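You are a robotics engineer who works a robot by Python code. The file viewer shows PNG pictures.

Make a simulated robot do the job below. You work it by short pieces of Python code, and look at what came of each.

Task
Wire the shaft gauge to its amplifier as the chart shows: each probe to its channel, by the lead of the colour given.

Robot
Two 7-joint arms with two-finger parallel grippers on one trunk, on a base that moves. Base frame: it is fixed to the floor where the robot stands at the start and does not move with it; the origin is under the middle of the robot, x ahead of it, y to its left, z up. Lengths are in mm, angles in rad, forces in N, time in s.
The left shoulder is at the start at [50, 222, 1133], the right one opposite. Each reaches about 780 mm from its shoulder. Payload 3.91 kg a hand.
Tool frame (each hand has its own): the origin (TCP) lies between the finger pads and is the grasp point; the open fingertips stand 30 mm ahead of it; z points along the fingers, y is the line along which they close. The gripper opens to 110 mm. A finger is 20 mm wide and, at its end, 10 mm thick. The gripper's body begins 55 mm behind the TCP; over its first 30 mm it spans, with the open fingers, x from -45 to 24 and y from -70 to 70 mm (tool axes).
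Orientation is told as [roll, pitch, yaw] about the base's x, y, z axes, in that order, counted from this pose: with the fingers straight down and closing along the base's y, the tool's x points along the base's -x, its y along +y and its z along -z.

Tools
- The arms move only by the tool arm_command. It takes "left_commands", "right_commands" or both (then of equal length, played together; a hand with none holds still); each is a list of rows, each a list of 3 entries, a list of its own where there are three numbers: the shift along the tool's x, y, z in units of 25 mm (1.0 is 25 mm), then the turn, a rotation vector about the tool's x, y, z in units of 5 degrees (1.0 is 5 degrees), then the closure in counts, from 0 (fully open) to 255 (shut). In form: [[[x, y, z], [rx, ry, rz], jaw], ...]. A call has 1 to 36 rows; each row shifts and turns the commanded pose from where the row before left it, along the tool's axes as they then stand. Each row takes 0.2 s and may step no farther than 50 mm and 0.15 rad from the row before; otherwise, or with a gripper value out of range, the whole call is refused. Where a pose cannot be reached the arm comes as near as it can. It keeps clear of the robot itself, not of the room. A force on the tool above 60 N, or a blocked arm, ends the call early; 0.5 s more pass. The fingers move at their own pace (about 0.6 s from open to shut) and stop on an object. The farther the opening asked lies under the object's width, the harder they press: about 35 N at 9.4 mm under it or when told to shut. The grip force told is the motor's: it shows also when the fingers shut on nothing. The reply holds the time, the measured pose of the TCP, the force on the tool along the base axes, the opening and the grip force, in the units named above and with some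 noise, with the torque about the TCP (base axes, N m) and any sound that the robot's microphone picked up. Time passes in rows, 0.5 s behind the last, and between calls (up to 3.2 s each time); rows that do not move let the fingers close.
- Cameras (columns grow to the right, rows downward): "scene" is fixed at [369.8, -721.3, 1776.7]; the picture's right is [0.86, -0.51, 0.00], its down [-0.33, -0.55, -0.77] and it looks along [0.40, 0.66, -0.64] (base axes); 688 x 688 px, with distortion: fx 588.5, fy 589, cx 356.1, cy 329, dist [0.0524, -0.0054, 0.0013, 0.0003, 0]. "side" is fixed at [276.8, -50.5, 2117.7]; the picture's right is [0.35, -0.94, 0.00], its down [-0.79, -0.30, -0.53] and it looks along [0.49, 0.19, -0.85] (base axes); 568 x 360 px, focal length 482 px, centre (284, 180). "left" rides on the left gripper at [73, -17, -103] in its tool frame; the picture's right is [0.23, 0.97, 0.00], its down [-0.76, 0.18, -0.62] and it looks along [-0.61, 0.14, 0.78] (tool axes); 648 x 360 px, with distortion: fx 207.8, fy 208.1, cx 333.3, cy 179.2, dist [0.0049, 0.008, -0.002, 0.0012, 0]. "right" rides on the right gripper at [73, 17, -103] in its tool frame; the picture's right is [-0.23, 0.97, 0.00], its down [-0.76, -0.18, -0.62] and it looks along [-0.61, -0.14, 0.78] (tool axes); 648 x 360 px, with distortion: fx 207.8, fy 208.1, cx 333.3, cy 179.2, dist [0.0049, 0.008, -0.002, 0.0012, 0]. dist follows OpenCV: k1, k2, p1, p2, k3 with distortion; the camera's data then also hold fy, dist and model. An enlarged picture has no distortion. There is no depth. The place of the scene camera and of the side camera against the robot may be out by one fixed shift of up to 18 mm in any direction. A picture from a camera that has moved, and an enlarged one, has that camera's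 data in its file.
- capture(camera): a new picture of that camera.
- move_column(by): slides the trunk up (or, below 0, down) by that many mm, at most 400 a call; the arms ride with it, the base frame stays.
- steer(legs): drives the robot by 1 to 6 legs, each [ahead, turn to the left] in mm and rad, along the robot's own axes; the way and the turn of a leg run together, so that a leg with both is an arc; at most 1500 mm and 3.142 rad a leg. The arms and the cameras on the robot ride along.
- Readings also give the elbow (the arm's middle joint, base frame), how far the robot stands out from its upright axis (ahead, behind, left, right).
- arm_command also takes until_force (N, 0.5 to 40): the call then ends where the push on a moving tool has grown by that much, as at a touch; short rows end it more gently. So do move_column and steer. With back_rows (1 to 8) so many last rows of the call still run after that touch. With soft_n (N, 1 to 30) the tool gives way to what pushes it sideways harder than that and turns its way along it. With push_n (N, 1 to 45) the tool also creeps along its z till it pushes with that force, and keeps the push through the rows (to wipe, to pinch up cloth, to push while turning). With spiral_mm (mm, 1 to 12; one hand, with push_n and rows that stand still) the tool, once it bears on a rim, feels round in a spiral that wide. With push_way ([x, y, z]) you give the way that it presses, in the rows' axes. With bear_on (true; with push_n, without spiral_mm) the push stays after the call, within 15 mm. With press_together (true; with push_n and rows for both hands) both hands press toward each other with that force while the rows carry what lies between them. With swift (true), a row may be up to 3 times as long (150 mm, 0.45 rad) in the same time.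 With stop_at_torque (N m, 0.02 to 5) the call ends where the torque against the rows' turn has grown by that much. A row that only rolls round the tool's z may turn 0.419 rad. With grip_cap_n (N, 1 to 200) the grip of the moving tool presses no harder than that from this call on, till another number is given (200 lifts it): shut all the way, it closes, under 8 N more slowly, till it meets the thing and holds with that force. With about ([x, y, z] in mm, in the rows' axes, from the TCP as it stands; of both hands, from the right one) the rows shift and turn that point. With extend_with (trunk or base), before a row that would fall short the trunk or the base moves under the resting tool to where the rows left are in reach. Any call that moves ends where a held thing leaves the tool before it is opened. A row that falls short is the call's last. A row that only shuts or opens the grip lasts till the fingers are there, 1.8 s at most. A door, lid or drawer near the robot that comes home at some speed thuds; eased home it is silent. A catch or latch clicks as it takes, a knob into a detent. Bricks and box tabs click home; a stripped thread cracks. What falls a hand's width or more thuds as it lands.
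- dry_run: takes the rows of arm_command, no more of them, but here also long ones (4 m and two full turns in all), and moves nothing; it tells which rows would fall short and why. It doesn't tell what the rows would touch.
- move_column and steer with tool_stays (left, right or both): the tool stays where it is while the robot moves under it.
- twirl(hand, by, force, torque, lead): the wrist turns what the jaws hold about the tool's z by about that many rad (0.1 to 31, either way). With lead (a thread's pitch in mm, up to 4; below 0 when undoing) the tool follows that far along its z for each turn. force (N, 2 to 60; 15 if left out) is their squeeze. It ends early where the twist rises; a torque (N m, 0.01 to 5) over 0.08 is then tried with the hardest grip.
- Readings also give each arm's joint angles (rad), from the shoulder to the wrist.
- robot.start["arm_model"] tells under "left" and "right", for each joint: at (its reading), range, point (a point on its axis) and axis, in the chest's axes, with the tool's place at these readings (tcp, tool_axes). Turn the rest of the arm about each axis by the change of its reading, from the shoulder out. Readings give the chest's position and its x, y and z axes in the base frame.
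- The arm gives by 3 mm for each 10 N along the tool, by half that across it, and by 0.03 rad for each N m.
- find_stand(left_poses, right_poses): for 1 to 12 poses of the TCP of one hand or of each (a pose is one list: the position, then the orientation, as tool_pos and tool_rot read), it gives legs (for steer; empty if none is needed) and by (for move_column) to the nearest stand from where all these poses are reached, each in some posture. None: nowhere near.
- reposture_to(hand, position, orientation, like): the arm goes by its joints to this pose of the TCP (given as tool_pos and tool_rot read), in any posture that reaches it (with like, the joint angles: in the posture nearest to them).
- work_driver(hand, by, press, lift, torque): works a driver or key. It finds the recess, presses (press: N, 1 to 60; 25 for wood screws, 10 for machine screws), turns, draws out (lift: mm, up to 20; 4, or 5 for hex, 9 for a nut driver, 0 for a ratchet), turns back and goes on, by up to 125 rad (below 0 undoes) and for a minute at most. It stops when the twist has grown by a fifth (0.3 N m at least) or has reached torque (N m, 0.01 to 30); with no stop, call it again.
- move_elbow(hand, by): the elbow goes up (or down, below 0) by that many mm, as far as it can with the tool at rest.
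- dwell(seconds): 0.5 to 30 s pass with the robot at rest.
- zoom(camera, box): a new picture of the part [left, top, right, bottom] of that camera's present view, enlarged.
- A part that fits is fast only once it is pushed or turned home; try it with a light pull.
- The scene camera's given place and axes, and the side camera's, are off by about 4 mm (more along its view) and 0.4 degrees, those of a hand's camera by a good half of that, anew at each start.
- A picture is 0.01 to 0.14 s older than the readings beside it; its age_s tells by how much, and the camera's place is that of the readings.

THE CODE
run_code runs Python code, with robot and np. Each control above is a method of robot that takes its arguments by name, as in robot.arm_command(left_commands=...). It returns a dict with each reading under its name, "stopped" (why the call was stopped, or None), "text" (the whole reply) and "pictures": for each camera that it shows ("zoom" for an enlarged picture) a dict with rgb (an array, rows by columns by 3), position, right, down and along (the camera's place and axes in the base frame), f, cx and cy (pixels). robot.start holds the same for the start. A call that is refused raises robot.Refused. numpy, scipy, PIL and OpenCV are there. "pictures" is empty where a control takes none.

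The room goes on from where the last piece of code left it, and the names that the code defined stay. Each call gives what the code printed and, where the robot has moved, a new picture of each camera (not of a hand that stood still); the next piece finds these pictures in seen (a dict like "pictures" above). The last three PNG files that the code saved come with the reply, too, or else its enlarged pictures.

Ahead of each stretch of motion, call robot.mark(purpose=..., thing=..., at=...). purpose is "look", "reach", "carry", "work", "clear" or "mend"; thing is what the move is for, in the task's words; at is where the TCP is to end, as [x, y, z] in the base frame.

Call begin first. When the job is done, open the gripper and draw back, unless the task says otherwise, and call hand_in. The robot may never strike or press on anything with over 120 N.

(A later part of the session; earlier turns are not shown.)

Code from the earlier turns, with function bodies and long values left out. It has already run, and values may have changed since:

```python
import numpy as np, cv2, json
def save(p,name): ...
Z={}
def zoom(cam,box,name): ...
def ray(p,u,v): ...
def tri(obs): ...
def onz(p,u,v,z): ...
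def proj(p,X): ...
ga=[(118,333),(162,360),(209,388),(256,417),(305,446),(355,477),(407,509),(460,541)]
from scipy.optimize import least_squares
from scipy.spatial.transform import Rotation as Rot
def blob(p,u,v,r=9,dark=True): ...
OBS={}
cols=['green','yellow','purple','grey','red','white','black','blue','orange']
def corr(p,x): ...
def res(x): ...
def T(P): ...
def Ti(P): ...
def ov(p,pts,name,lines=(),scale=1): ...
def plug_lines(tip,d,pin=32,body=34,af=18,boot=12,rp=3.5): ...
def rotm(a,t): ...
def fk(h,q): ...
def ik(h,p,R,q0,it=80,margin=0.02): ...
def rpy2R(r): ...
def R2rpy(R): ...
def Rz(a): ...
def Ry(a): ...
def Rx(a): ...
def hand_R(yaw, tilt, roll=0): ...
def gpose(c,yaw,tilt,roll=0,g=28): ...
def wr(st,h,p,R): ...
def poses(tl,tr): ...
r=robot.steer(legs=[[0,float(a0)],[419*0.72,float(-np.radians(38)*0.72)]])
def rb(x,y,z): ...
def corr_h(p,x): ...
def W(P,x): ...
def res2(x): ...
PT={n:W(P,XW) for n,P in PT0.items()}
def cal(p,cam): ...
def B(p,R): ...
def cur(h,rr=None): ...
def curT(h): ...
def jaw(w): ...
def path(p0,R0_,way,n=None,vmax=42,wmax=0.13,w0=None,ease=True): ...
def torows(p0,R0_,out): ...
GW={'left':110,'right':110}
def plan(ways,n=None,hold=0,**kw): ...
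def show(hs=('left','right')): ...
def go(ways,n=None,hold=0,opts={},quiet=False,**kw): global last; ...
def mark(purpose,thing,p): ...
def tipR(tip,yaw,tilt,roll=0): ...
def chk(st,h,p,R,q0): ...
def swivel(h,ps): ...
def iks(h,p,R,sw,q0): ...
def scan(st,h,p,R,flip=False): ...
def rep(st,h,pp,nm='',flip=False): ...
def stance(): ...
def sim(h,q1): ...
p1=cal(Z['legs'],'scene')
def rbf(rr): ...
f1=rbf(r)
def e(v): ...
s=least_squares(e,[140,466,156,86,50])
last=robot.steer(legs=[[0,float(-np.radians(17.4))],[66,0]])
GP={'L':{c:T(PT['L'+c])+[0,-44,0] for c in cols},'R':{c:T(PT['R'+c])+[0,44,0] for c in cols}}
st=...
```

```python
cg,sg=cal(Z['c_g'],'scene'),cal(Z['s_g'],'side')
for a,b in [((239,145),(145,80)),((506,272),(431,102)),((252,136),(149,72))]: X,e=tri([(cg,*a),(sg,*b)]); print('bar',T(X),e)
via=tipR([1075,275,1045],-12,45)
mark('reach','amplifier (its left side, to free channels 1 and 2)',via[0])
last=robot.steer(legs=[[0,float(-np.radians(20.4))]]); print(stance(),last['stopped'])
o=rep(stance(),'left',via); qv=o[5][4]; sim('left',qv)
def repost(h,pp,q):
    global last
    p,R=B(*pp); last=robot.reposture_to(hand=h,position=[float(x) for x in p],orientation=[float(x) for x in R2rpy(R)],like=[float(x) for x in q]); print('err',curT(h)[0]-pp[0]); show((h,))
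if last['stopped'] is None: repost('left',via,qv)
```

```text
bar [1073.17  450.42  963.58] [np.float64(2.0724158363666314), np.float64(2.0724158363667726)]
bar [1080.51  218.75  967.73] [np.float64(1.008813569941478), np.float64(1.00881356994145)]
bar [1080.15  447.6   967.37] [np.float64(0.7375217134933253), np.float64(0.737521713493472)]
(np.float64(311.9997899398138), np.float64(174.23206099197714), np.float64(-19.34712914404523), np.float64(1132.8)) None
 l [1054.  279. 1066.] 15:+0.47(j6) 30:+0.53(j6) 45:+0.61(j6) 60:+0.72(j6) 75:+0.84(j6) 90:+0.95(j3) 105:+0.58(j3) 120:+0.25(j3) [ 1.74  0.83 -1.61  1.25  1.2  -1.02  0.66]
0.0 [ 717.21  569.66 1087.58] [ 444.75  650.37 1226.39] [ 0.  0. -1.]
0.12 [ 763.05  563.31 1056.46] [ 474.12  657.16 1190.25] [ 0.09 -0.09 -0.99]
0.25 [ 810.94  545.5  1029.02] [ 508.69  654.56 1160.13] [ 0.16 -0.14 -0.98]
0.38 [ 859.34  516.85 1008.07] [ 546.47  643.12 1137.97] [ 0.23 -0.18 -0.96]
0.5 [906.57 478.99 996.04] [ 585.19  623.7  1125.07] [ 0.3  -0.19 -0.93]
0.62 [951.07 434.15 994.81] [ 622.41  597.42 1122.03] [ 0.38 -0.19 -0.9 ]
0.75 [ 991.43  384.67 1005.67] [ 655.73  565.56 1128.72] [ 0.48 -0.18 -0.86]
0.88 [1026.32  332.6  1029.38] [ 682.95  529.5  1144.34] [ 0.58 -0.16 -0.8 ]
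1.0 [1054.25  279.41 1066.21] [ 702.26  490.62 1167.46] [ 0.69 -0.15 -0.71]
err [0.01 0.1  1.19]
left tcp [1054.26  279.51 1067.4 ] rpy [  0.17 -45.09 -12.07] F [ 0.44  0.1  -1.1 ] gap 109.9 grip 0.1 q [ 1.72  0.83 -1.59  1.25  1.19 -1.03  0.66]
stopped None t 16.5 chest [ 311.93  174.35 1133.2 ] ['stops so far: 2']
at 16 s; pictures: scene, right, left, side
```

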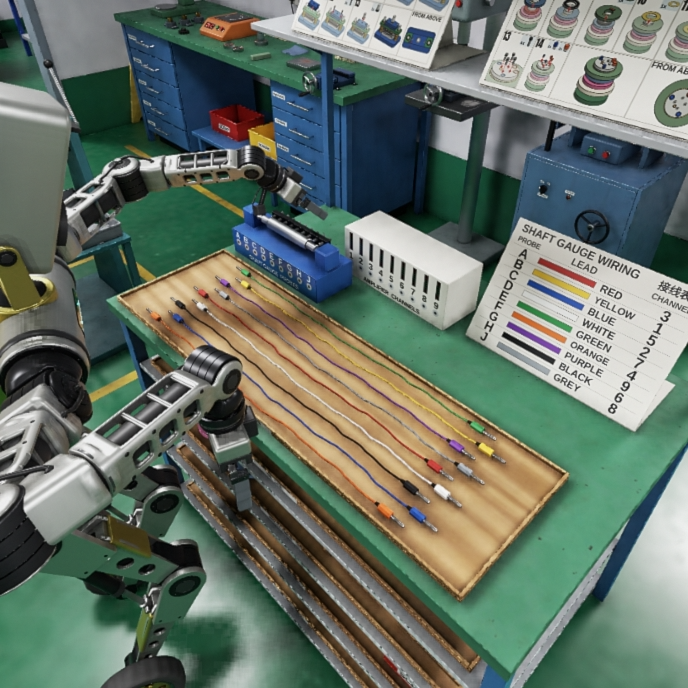

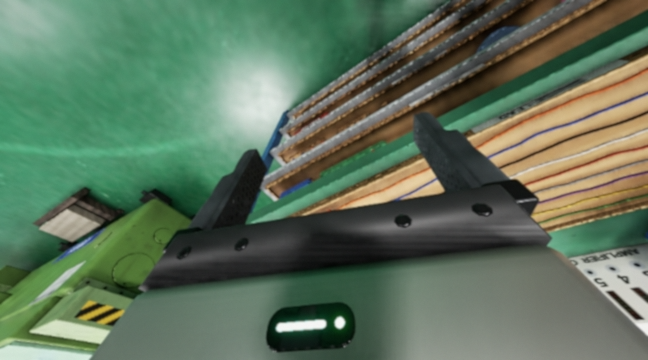

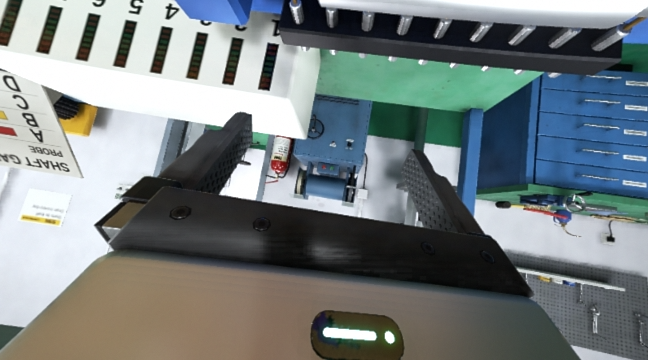

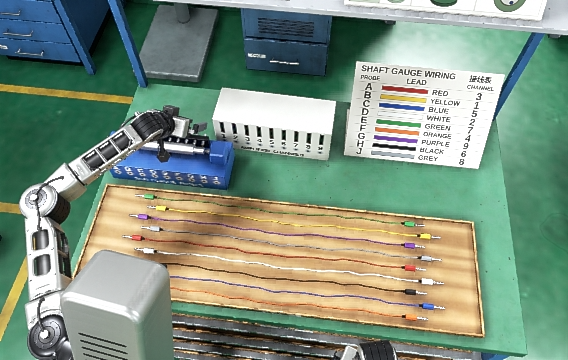

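```python
p=cal(zoom('left',[200,0,440,150],'l2'),'left')
ov(p,[PT['ampTL'],PT['ampTLb']],'o.png',[(PT['ampTL'],PT['ampTLb']),(PT['ampTL'],PT['ampTR']),(PT['ampTL'],PT['ampTL']-[0,0,137])],scale=1.5)
p=cal(zoom('scene',[220,160,370,310],'c_g2'),'scene')
ov(p,[PT['g'+c] for c in 'ABCDEFGHJ']+[PT['gTL'],PT['gTR'],cur('left')[0]],'o2.png',scale=1.4)
```

```text
at 16 s; pictures: o.png, c_g2.png, o2.png
```

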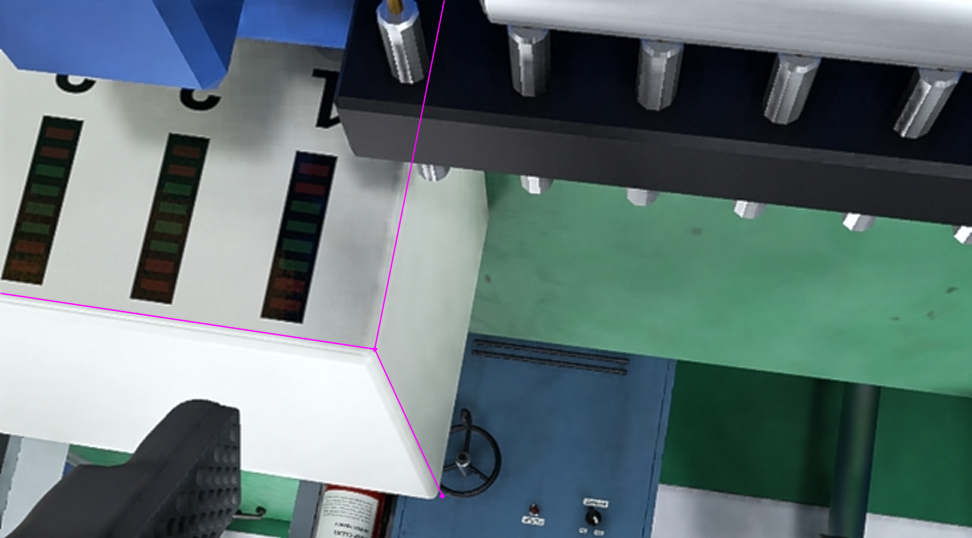

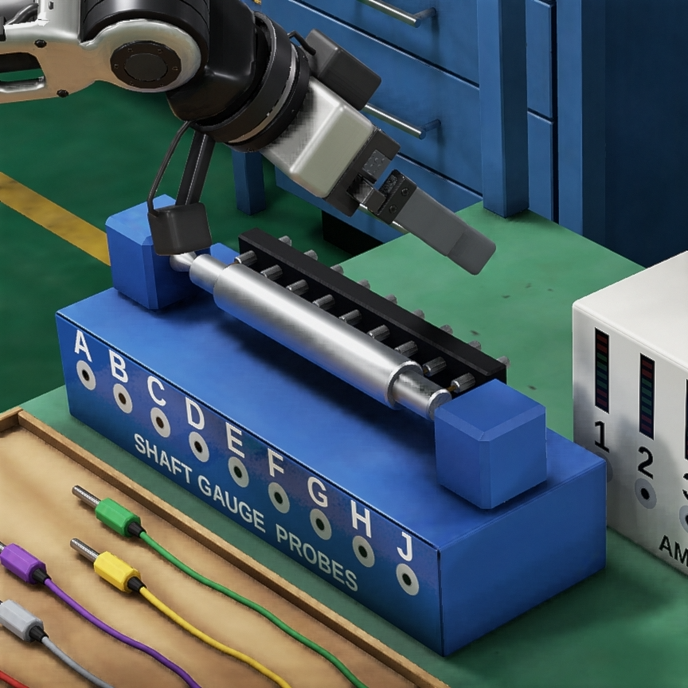

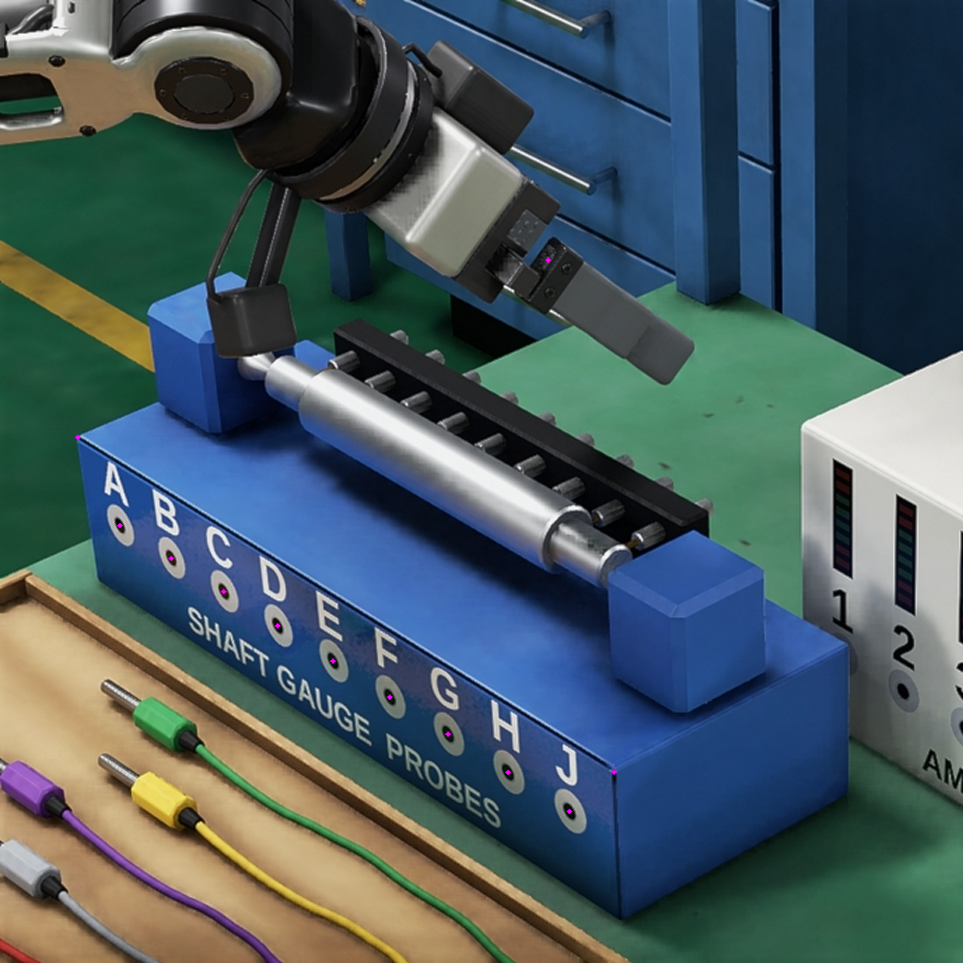

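```python
a0=tipR([1146,238,972],-12,47); a1=tipR([1146,183.5,972],-12,47)
mark('reach','amplifier (its left side)',a0[0])
go({'left':[(*tipR([1125,256,1005],-12,46),15),(*a0,0)]},n=7)
mark('work','amplifier (slide it right to free channels 1 and 2)',a1[0])
go({'left':[(*a1,0)]},n=10,ease=False,opts=dict(until_force=30))
```

```text
left rows 7 err [ 0.06  0.25 -0.76]
left tcp [1124.6   242.82  991.7 ] rpy [ -0.46 -46.75 -11.56] F [-0.3  0.9 -0.2] gap 0.1 grip 26.7 q [ 1.56  0.5  -1.58  0.68  1.27 -0.78  0.44]
stopped None t 18.3 chest [ 311.99  172.9  1131.2 ] ["left joints allow a turn about the tool's z of: [3.491, -2.618]", 'stops so far: 2']
left rows 10 err [ 0.32 41.83  0.14]
left tcp [1124.86  229.89  992.6 ] rpy [  2.41 -46.41 -10.98] F [-1.75  3.41  1.5 ] gap 0.1 grip 26.8 q [ 1.56  0.43 -1.59  0.62  1.19 -0.82  0.52]
stopped stopped in row 8 (left hand): the force on the tool changed by as much as was asked; the commanded pose now lies on the row's line, as far along as the tool got t 20.5 chest [ 311.91  173.43 1131.2 ] ["left joints allow a turn about the tool's z of: [3.491, -2.618]", 'stops so far: 2', "stopped in row 8 (left hand): the force on the tool changed by as much as was asked; the commanded pose now lies on the row's line, as far along as the tool got"]
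at 21 s; pictures: scene, left, side
```

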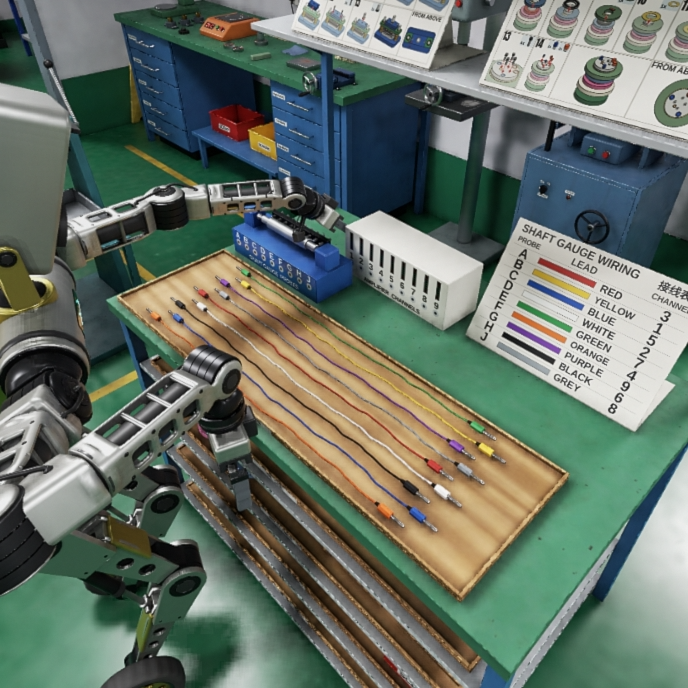

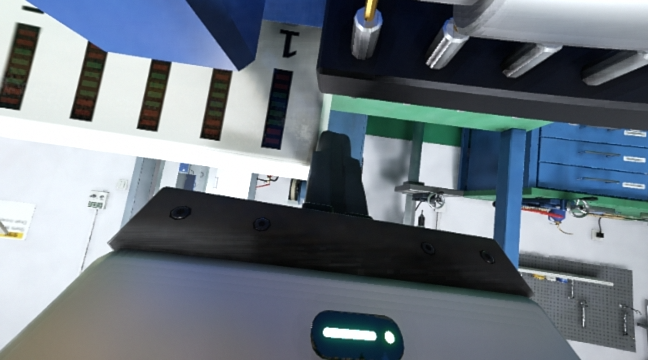

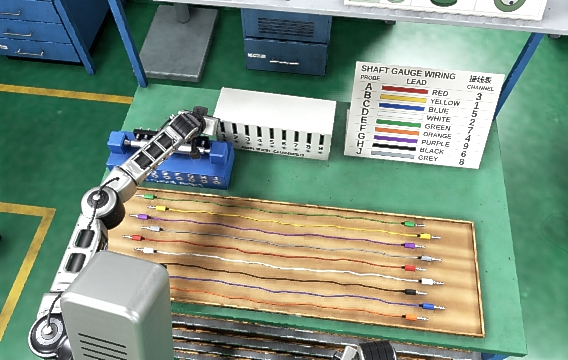

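```python
p=zoom('scene',[335,195,485,345],'c_a2')
for n,a in zip('23456789',ga):
    b=blob(p,*a,r=8); print(n,np.array(b)-np.array(OBS['a'+n][0][2:]))
print(last['text'])
zoom('scene',[270,170,380,280],'c_push')
```

```text
2 [1.17 0.19]
3 [1.27 0.18]
4 [1.21 0.28]
5 [1.15 0.33]
6 [1.03 0.3 ]
7 [1.15 0.39]
8 [0.86 0.24]
9 [0.96 0.59]
time: 20.5
left_tool_pos: [1039.1, 488.3, 992.6]
left_tool_rot: [0.042, -0.81, 0.046]
left_wrist_force: [-2.5, 2.9, 1.5]
left_wrist_torque: [0.03, -0.01, 0.03]
left_finger_gap: 0.1
left_grip_force: 26.8
left_joint angles: [1.562, 0.433, -1.592, 0.625, 1.194, -0.82, 0.515]
left_elbow: [622.1, 538.8, 1129.2]
right_tool_pos: [492.5, -138.2, 1042.8]
right_tool_rot: [-0.002, -0.002, -0.103]
right_wrist_force: [-0.3, 0.1, -0.1]
right_wrist_torque: [-0.03, -0.01, -0.02]
right_finger_gap: 109.8
right_grip_force: 0.0
right_joint angles: [0.469, 1.948, -0.234, 2.304, -1.148, 1.534, -2.546]
right_elbow: [229.9, -255.6, 1233.0]
left joints allow a turn about the tool's z of: [3.491, -2.618]
trunk travel left (down, up): [-374.0, 109.0]
robot x, y, heading: [260.1, 242.4, -0.102]
stands out: [778.0, 293.0, 383.0, 573.0]
chest position: [262.3, 242.0, 1131.2]
chest axes: [[0.9949, -0.1004, 0.0005], [0.1004, 0.9949, -0.0007], [-0.0004, 0.0007, 1.0]]
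stops so far: 2
stopped in row 8 (left hand): the force on the tool changed by as much as was asked; the commanded pose now lies on the row's line, as far along as the tool got
at 21 s; pictures: c_a2.png, c_push.png
```

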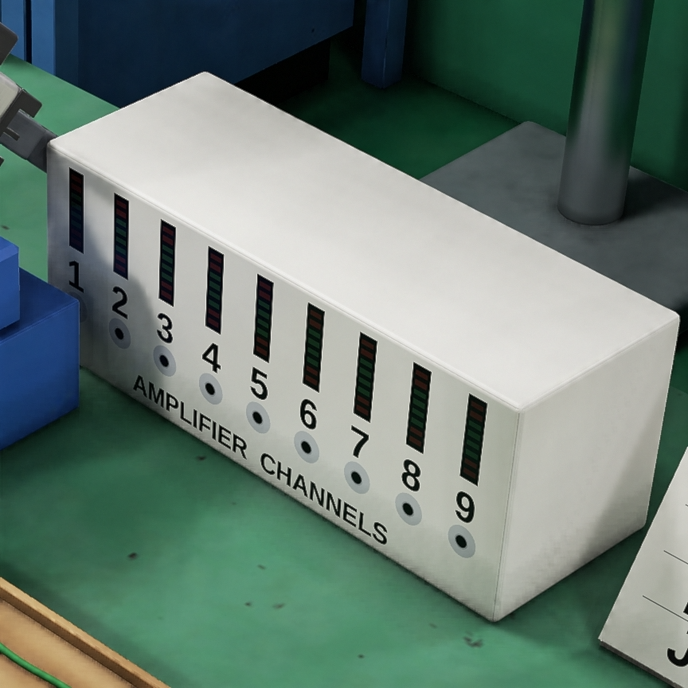

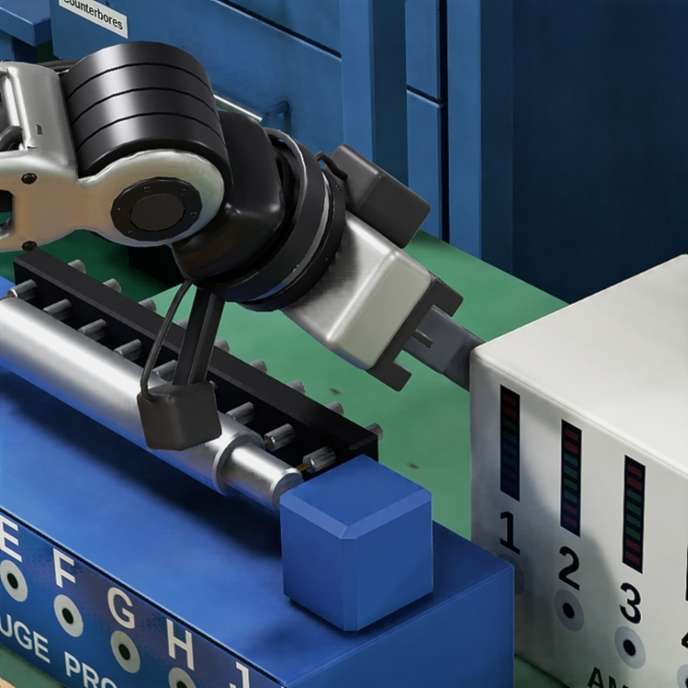

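```python
CMD={'left':(curT('left')[0],rpy2R(np.radians([0.15,-47.1,-12.2]))),'right':curT('right')}
def plan(ways,n=None,hold=0,**kw):
    o={h:path(*CMD[h],w,n=n,w0=GW[h],**kw) for h,w in ways.items()}
    while len({len(v) for v in o.values()})>1:
        N=max(len(v) for v in o.values()); o={h:path(*CMD[h],w,n=N,w0=GW[h],**kw) for h,w in ways.items()}
    for h in o: o[h]=o[h]+[o[h][-1]]*hold
    return {h+'_commands':torows(*CMD[h],o[h]) for h in o},o
def send(o,opts={},quiet=False):
    global last
    c={h+'_commands':torows(*CMD[h],o[h]) for h in o}; last=robot.arm_command(**c,**opts)
    for h in o:
        GW[h]=o[h][-1][2]; st=last['stopped']
        if st is None: CMD[h]=o[h][-1][:2]
        elif 'measured one' in st: CMD[h]=curT(h)
        else:
            pts=[CMD[h][0]]+[x[0] for x in o[h]]; m=curT(h)[0]; best=None
            for i in range(len(pts)-1):
                d=pts[i+1]-pts[i]; a=np.clip((m-pts[i])@d/max(d@d,1e-9),0,1); q=pts[i]+a*d
                if best is None or np.linalg.norm(q-m)<best[0]: best=(np.linalg.norm(q-m),q,o[h][i][1])
            CMD[h]=best[1:]
    if not quiet:
        for h in o: print(h,'rows',len(o[h]),'err',curT(h)[0]-o[h][-1][0],np.degrees(Rot.from_matrix(curT(h)[1]@o[h][-1][1].T).as_rotvec()))
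        show(tuple(o))
    return last
def go(ways,n=None,hold=0,opts={},quiet=False,**kw):
    return send(plan(ways,n=n,hold=hold,**kw)[1],opts,quiet)
_repost=repost
def repost(h,pp,q):
    _repost(h,pp,q); CMD[h]=pp
def show(hs=('left','right')):
    for h in hs:
        p,R=curT(h); print(h,'tcp',p,'rpy',np.degrees(R2rpy(R)),'F',T(last[h+'_wrist_force']),'M',T(last[h+'_wrist_torque']),'gap',last[h+'_finger_gap'],'grip',last[h+'_grip_force'],'q',np.array(last[h+'_joint angles']))
    print('t',last['time'],'chest',T(last['chest position']),[l for l in last['text'].split('\n') if not any(l.startswith(k) for k in ('left_','right_','time','trunk','robot x','stands','chest','left joints','right joints','stops so'))])
tgt=CMD['left'][0]+[0,-48,0]
mark('work','amplifier (slide it right to free channels 1 and 2)',tgt)
go({'left':[(tgt,CMD['left'][1],0)]},n=10,ease=False,opts=dict(until_force=40))
```

```text
left rows 10 err [ 3.72 43.39 -1.7 ] [2.97 0.72 5.86]
left tcp [1128.58  225.29  990.9 ] rpy [  4.18 -45.84  -9.26] F [-0.12  3.32  2.8 ] M [ 0.06 -0.01  0.11] gap 0.1 grip 27.2 q [ 1.56  0.36 -1.58  0.53  1.16 -0.85  0.54]
t 22.5 chest [ 312.01  173.41 1131.2 ] ["stopped in row 7 (left hand): the force on the tool changed by as much as was asked; the commanded pose now lies on the row's line, as far along as the tool got"]
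at 22 s; pictures: scene, left, side
```

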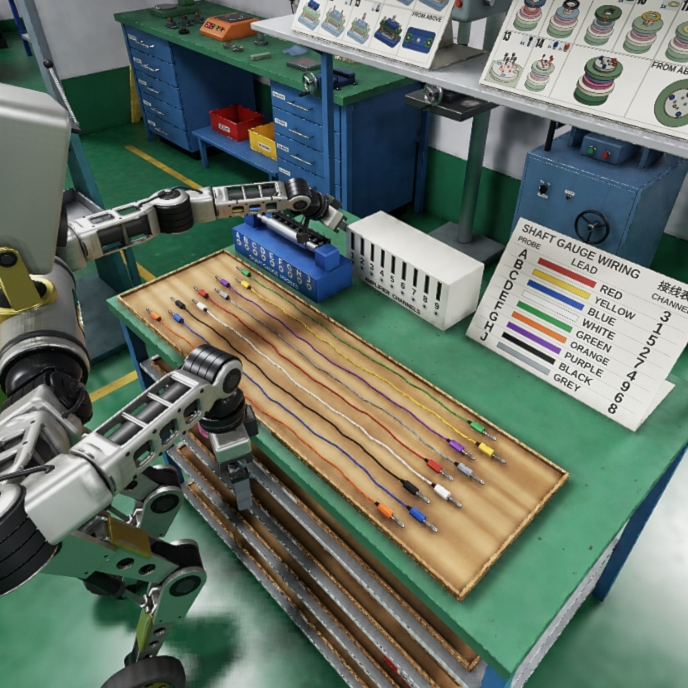

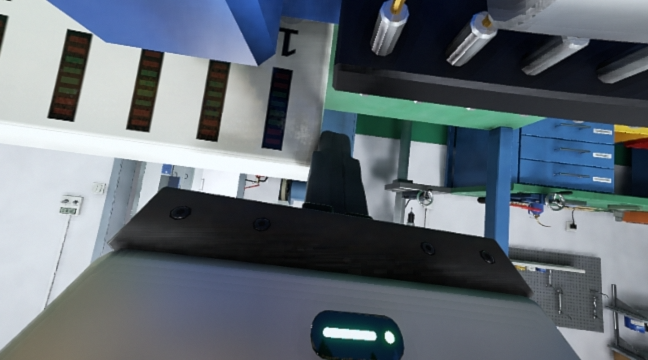

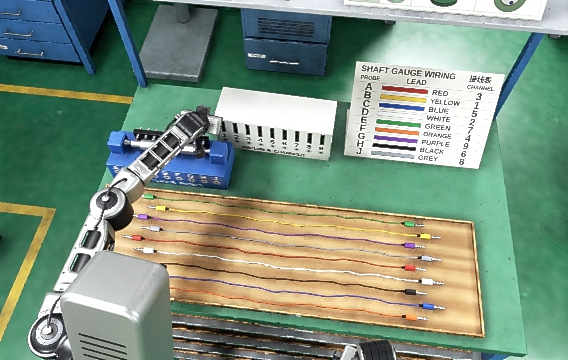

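```python
AS0={n:PT['a'+n] for n in '23456789'}; AS0['1']=2*PT['a2']-PT['a3']
GS0={n:PT['g'+n] for n in 'ABCDEFGHJ'}
AC0=(PT['ampTL']+PT['ampTR']+PT['ampTLb']+PT['ampTRb'])/4; GC0=(PT['gTL']+PT['gTRb'])/2
def mv(P,c,x): return c+Rz(x[2])@(P-c)+Ti([x[0],x[1],0])
def fitbox(S0,c,pics,x0,names):
    obs=[]
    for p,rr in pics:
        for n in names:
            q=proj(p,mv(S0[n],c,x0))[0]
            try: obs.append((p,n,blob(p,*q,r=rr)))
            except Exception as e: pass
    s=least_squares(lambda x:np.concatenate([proj(p,mv(S0[n],c,x))[0]-q for p,n,q in obs]),x0,x_scale=[1,1,.005],loss='soft_l1',f_scale=0.7)
    print('shift',s.x[:2],'turn deg',np.degrees(s.x[2]).round(2),'res',np.abs(s.fun).reshape(-1,2).max(1)); return s.x
def fitamp(x0,names='23456789'):
    return fitbox(AS0,AC0,[(cal(zoom('scene',[345,205,495,355],'c_a2'),'scene'),10),(cal(zoom('side',[210,85,360,180],'s_a2'),'side'),7)],np.array(x0,float),names)
XA=fitamp([1,-4,0.005]); XA=fitamp(XA)
for n in ('ampTL','ampTR','ampTRb'): print(n,T(mv(PT[n],AC0,XA)))
```

```text
shift [ 1.35 -2.99] turn deg -0.45 res [0.16 0.07 0.05 0.15 0.1  0.06 0.08 0.14 0.13 0.15 0.19 0.15 0.2  0.2  0.03 0.07]
shift [ 1.35 -2.99] turn deg -0.45 res [0.15 0.06 0.05 0.15 0.11 0.05 0.09 0.16 0.13 0.17 0.19 0.15 0.2  0.19 0.03 0.09]
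ampTL [1133.56  212.71  987.08]
ampTR [1118.98 -143.6   987.23]
ampTRb [1247.07 -149.55  987.34]
at 22 s; pictures: c_a2.png, s_a2.png
```

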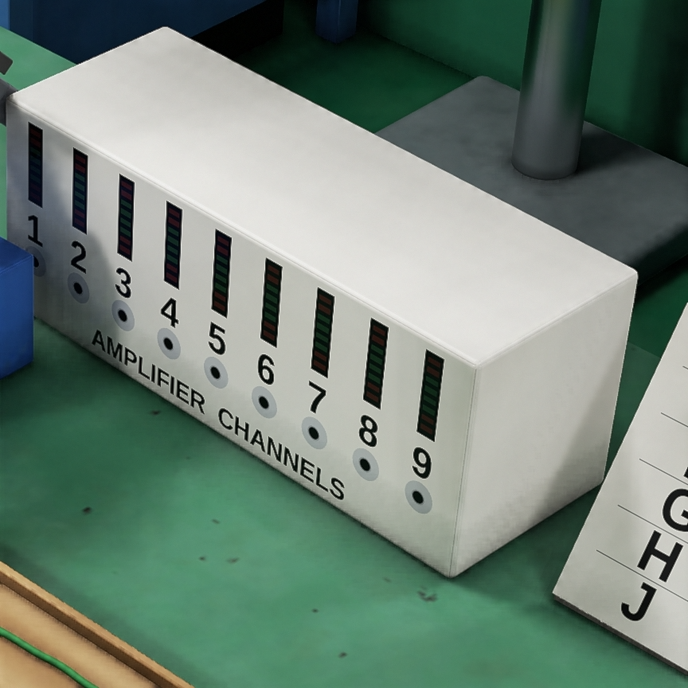

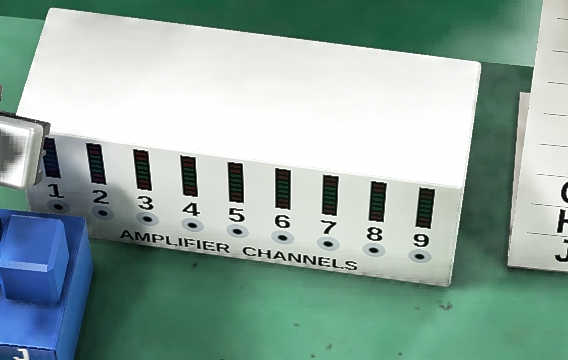

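```python
def send(o,opts={},quiet=False):
    global last
    c={h+'_commands':torows(*CMD[h],o[h]) for h in o}; last=robot.arm_command(**c,**opts)
    for h in o:
        GW[h]=o[h][-1][2]
        CMD[h]=o[h][-1][:2] if last['stopped'] is None else curT(h)
    if not quiet:
        for h in o: print(h,'rows',len(o[h]),'err',curT(h)[0]-o[h][-1][0],np.degrees(Rot.from_matrix(curT(h)[1]@o[h][-1][1].T).as_rotvec()))
        show(tuple(o))
    return last
CMD['left']=curT('left'); print('cam',T(seen['left']['position']))
tgt=CMD['left'][0]+[-6,-42,5]
mark('work','amplifier (slide it right to free channels 1 and 2)',tgt)
go({'left':[(tgt,rpy2R(np.radians([1,-46,-11])),0)]},n=12,ease=False,hold=2)
XA=fitamp([2,-3-(225.3-curT('left')[0][1]),XA[2]]); XA=fitamp(XA)
for n in ('ampTL','ampTR','ampTRb'): print(n,T(mv(PT[n],AC0,XA)))
```

```text
cam [1002.12  221.87 1010.8 ]
left rows 14 err [ 2.01 23.   -2.2 ] [1.91 0.92 2.61]
left tcp [1124.6   206.29  993.7 ] rpy [  3.44 -44.75 -10.12] F [-6.67 29.81 -4.6 ] M [0.53 0.18 0.73] gap 0.1 grip 26.8 q [ 1.56  0.29 -1.54  0.45  1.17 -0.86  0.48]
t 25.7 chest [ 311.52  177.33 1131.3 ] []
shift [  2.33 -20.84] turn deg 1.25 res [0.16 0.11 0.07 0.03 0.21 0.17 0.07 0.89 0.14 0.42 0.09 0.12 0.02 0.28 0.17 0.2 ]
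shift [  2.31 -20.87] turn deg 1.27 res [0.12 0.04 0.12 0.13 0.28 0.04 0.12 0.05 0.27 0.36 0.09 0.09 0.06 0.21 0.09 0.17]
ampTL [1129.13  193.03  987.08]
ampTR [1125.25 -163.56  987.23]
ampTRb [1253.45 -165.66  987.34]
at 26 s; pictures: scene, left, side, c_a2.png, s_a2.png
```

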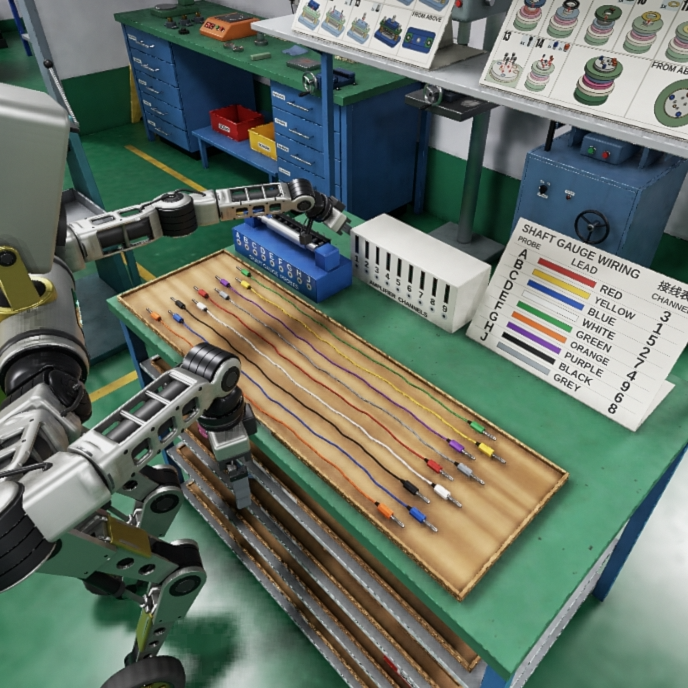

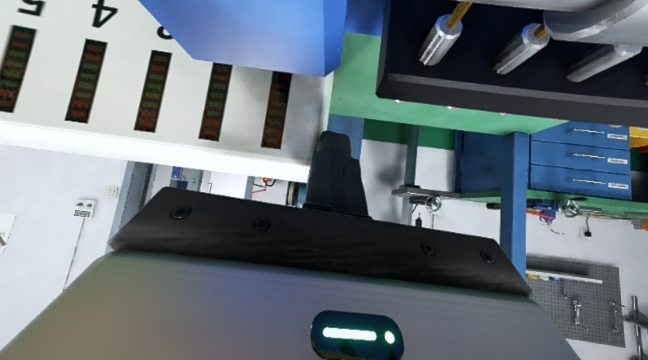

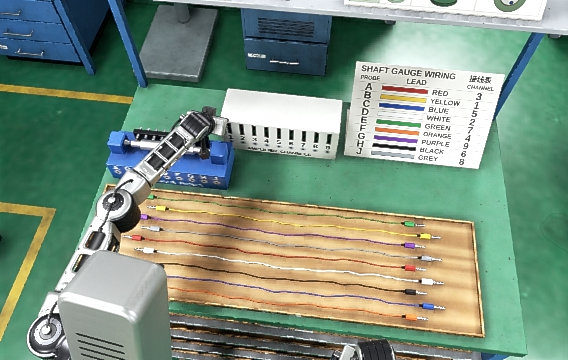

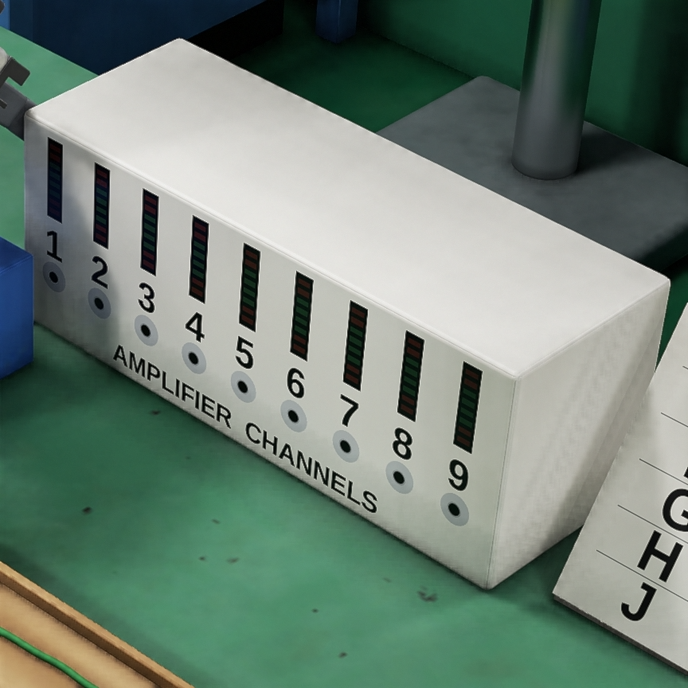

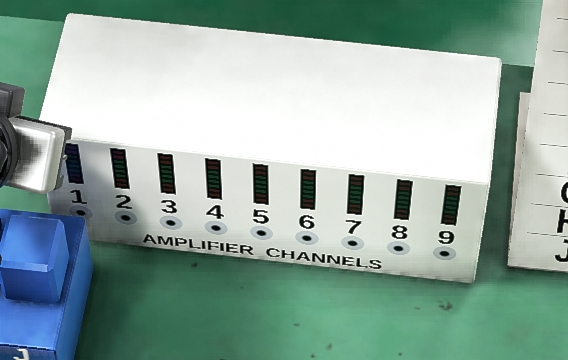

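```python
tgt=CMD['left'][0]+[0,-21,1.5]
mark('work','amplifier (slide it right to free channels 1 and 2)',tgt+[0,23,0])
v0=curT('left')[0][1]
go({'left':[(tgt,CMD['left'][1],0)]},n=7,ease=False,hold=1)
XA=fitamp([4,XA[1]-(v0-curT('left')[0][1]),XA[2]+0.012],'123456789'); XA=fitamp(XA,'123456789')
for n in ('ampTL','ampTR','ampTRb'): print(n,T(mv(PT[n],AC0,XA)))
```

```text
left rows 8 err [ 1.33 24.21 -5.1 ] [1.94 1.03 2.61]
left tcp [1123.92  186.49  992.3 ] rpy [  3.44 -44.63 -10.12] F [-5.31 30.3  -5.  ] M [0.52 0.21 0.68] gap 0.1 grip 26.7 q [ 1.56  0.2  -1.52  0.32  1.18 -0.85  0.44]
t 27.6 chest [ 311.47  177.55 1131.3 ] []
shift [  4.69 -40.81] turn deg 2.59 res [0.28 0.1  0.15 0.13 0.26 0.09 0.07 0.09 0.04 0.05 0.16 0.18 0.02 0.13 0.17 0.14 0.1  0.28]
shift [  4.7  -40.79] turn deg 2.6 res [0.22 0.09 0.15 0.13 0.26 0.1  0.07 0.08 0.11 0.06 0.16 0.19 0.03 0.14 0.16 0.14 0.04 0.09]
ampTL [1127.41  171.62  987.08]
ampTR [1131.78 -184.97  987.23]
ampTRb [1260.   -184.11  987.34]
at 28 s; pictures: scene, left, side, c_a2.png, s_a2.png
```

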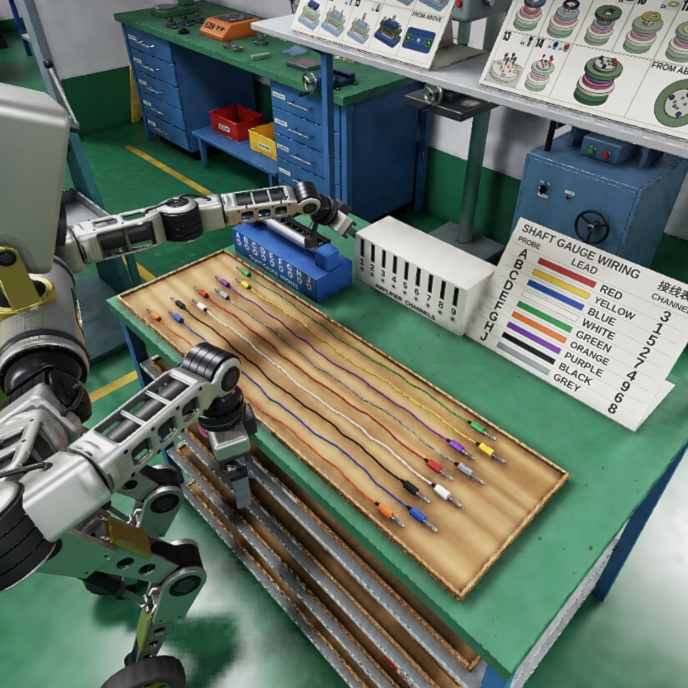

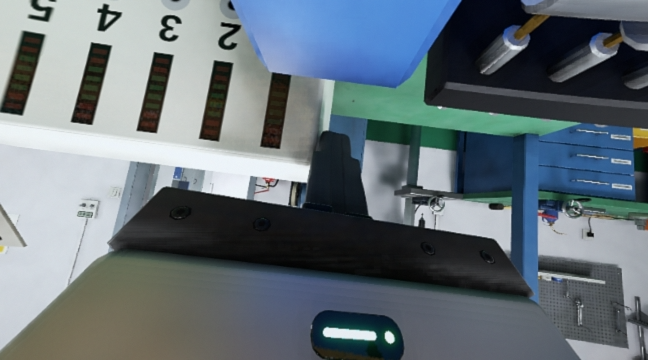

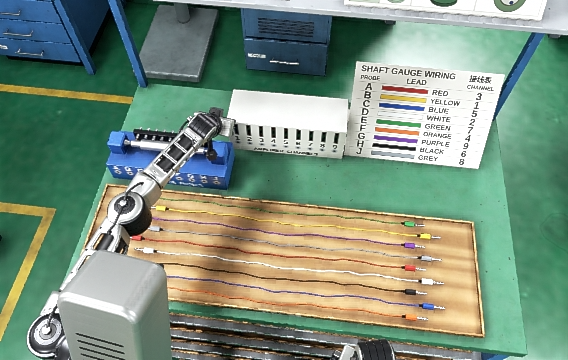

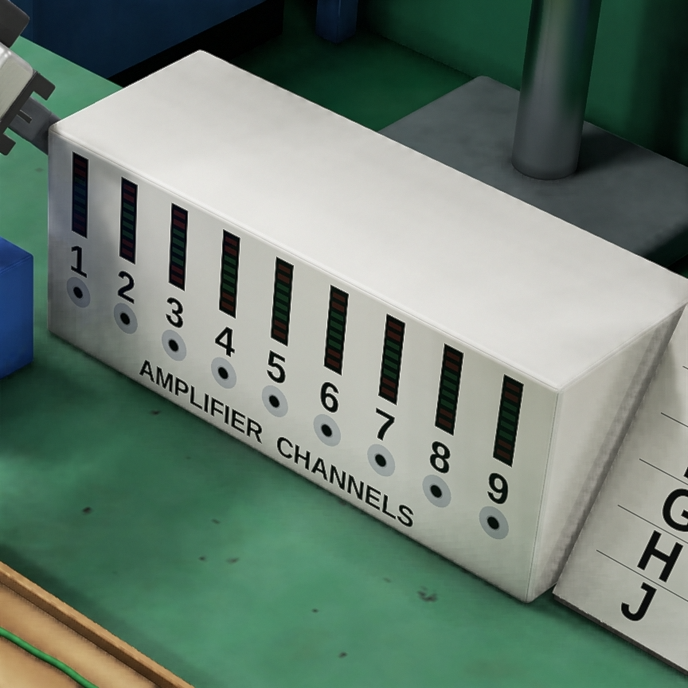

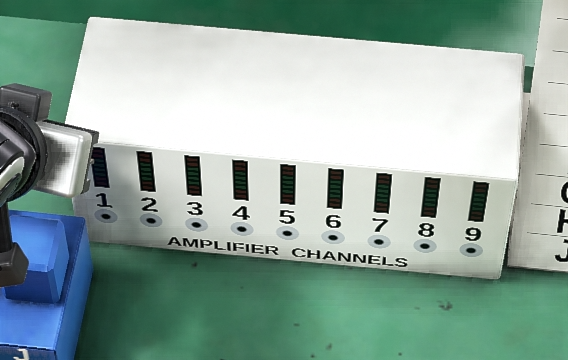

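```python
g0=tipR([1036,139,944],-3,35,4)
mark('reach','shaft gauge (its right end, to free channel 1)',g0[0])
go({'left':[(*tipR([1141,193,976],-11,46),0),(*tipR([1105,172,1000],-8,43),0),(*tipR([1052,137,992],-4,37,3),0),(*g0,0)]},n=12)
tgt=CMD['left'][0]+[0,12+36,2]
mark('work','shaft gauge (slide it left to free channel 1)',tgt)
go({'left':[(tgt,CMD['left'][1],0)]},n=13,ease=False,hold=1)
def fitg(x0,names='ABCDEFGHJ'):
    return fitbox(GS0,GC0,[(cal(zoom('scene',[210,185,360,335],'c_g2'),'scene'),9),(cal(zoom('side',[85,110,235,205],'s_g2'),'side'),6)],np.array(x0,float),names)
d=curT('left')[0][1]-149
XG=fitg([0,d,0])
```

```text
left rows 12 err [-2.17  0.13  0.69] [-0.21 -0.08 -0.34]
left tcp [1016.55  138.32  969.2 ] rpy [  4.64 -35.01  -6.  ] F [ 0.15 -0.65  0.3 ] M [-0.03  0.03 -0.04] gap 0.1 grip 27.6 q [ 1.61  0.38 -1.67  1.03  1.09 -1.22  1.02]
t 30.3 chest [ 311.01  173.96 1128.9 ] []
left rows 14 err [ -7.83 -33.02  -0.21] [-1.9  -0.01 -2.5 ]
left tcp [1010.89  153.17  970.3 ] rpy [  2.58 -35.12  -6.97] F [ -1.79 -51.12  -6.5 ] M [-0.34 -0.04  0.3 ] gap 0.1 grip 26.5 q [ 1.6   0.49 -1.65  1.16  1.09 -1.19  1.01]
t 33.4 chest [ 311.18  170.83 1128.7 ] []
shift [0.62 5.6 ] turn deg 0.49 res [1.89 1.33 2.16 3.8  5.18 6.67 5.14 3.92 2.65 1.84 0.97 0.78 5.16 4.45 3.26 2.51 1.45 5.24]
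at 33 s; pictures: scene, right, left, side, c_g2.png, s_g2.png
```

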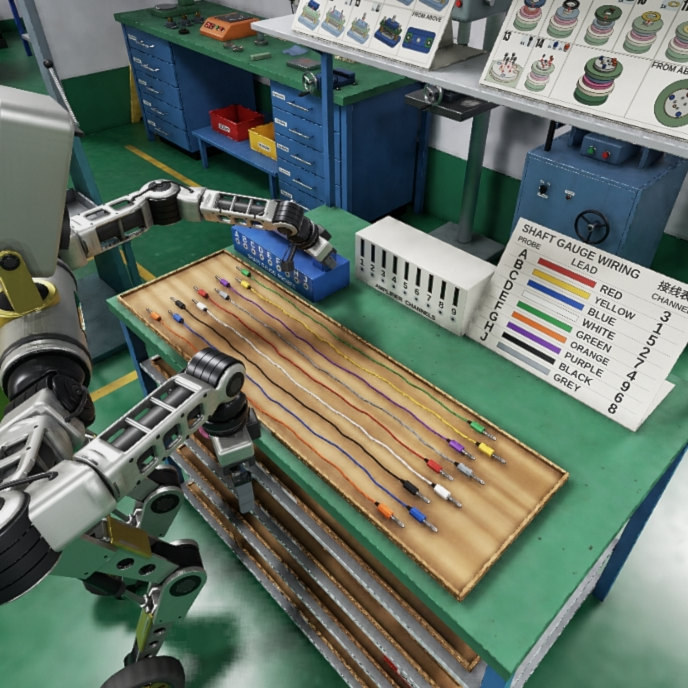

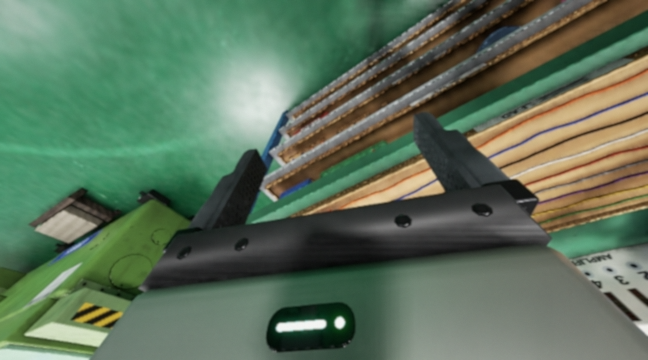

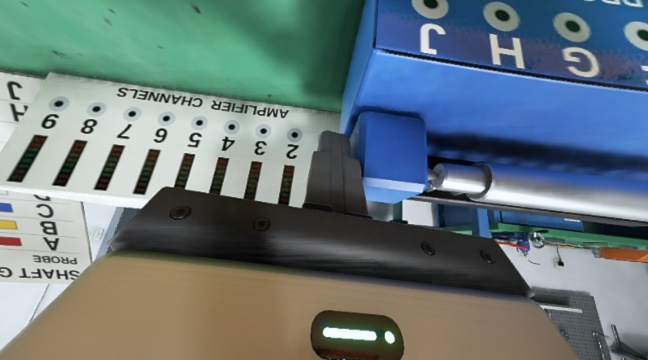

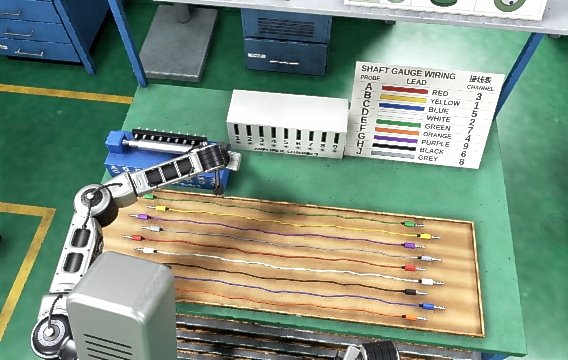

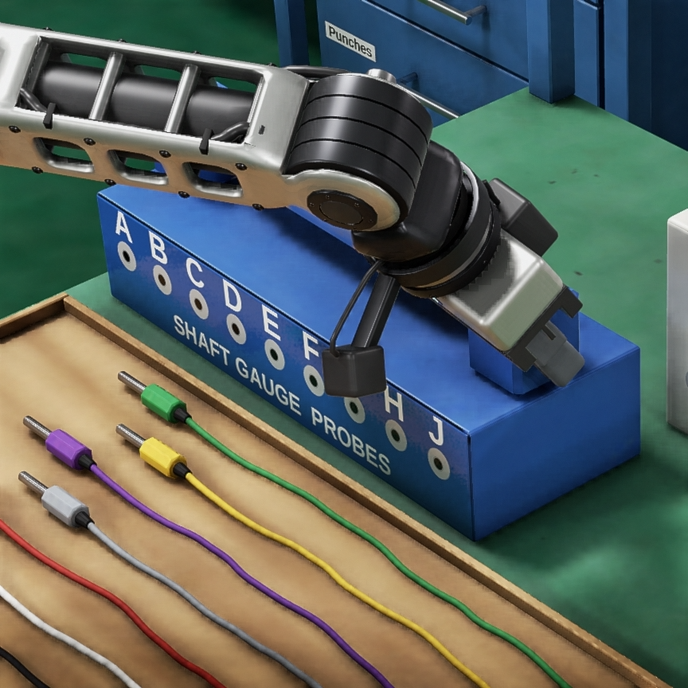

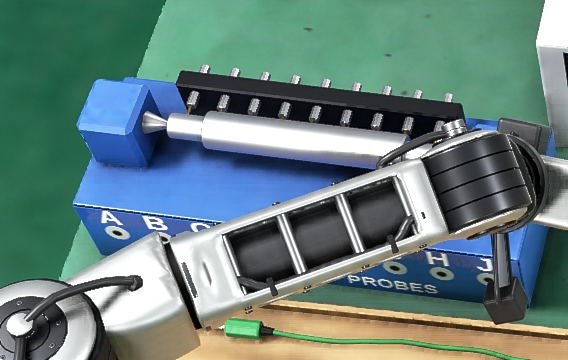

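```python
def fitbox2(S0,c,obs,x0):
    s=least_squares(lambda x:np.concatenate([proj(p,mv(S0[n],c,x))[0]-q for p,n,q in obs]),x0,x_scale=[1,1,.005],loss='soft_l1',f_scale=0.7)
    print('shift',s.x[:2],'turn deg',np.degrees(s.x[2]).round(2),'res',np.abs(s.fun).reshape(-1,2).max(1)); return s.x
pc,ps_=cal(Z['c_g2'],'scene'),cal(Z['s_g2'],'side')
obs=[(pc,n,blob(pc,*q,r=7)) for n,q in zip('ABCDEHJ',[(126,255),(162,279),(199,304),(237,328),(275,353),(395,435),(439,463)])]+[(ps_,n,blob(ps_,*q,r=5)) for n,q in zip('AH',[(118,232),(441,274)])]
XG=fitbox2(GS0,GC0,obs,np.array([0,5,0.]))
for n in ('gTL','gTR','gTRb','blkFR'): print(n,T(mv(PT[n],GC0,XG)))
print(T(mv(AS0['1'],AC0,XA)))
```

```text
shift [-2.12  5.32] turn deg -1.13 res [0.06 0.05 0.08 0.17 0.06 0.12 0.07 0.1  0.07]
gTL [972.7  518.74 924.73]
gTR [963.71 159.94 925.2 ]
gTRb [1092.76  158.06  925.05]
blkFR [1006.9   166.95  979.66]
[1126.99  146.27  889.43]
at 33 s; pictures: none, as the robot has not moved
```

```python
P0,Rr_=CMD['left']
tgt=P0+[6,21,10]
mark('work','shaft gauge (slide it left to free channel 1)',tgt+[-6,-26,-5])
go({'left':[(P0+[2,2,7],Rr_,0),(tgt,Rr_,0)]},n=10,ease=False,hold=1)
print(curT('left')[0])
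zoom('scene',[200,180,350,330],'c_g2'); zoom('side',[80,110,230,205],'s_g2')
```

```text
left rows 11 err [ -9.34 -32.06  -6.81] [-2.08  0.52 -2.25]
left tcp [1015.39  175.13  973.7 ] rpy [  2.29 -34.61  -6.57] F [ -8.18 -48.64 -14.8 ] M [-0.57 -0.09  0.47] gap 0.1 grip 26.9 q [ 1.61  0.54 -1.65  1.18  1.11 -1.18  0.98]
t 36.0 chest [ 311.59  170.83 1133.6 ] []
[1015.39  175.13  973.7 ]
at 36 s; pictures: scene, left, side, c_g2.png, s_g2.png
```

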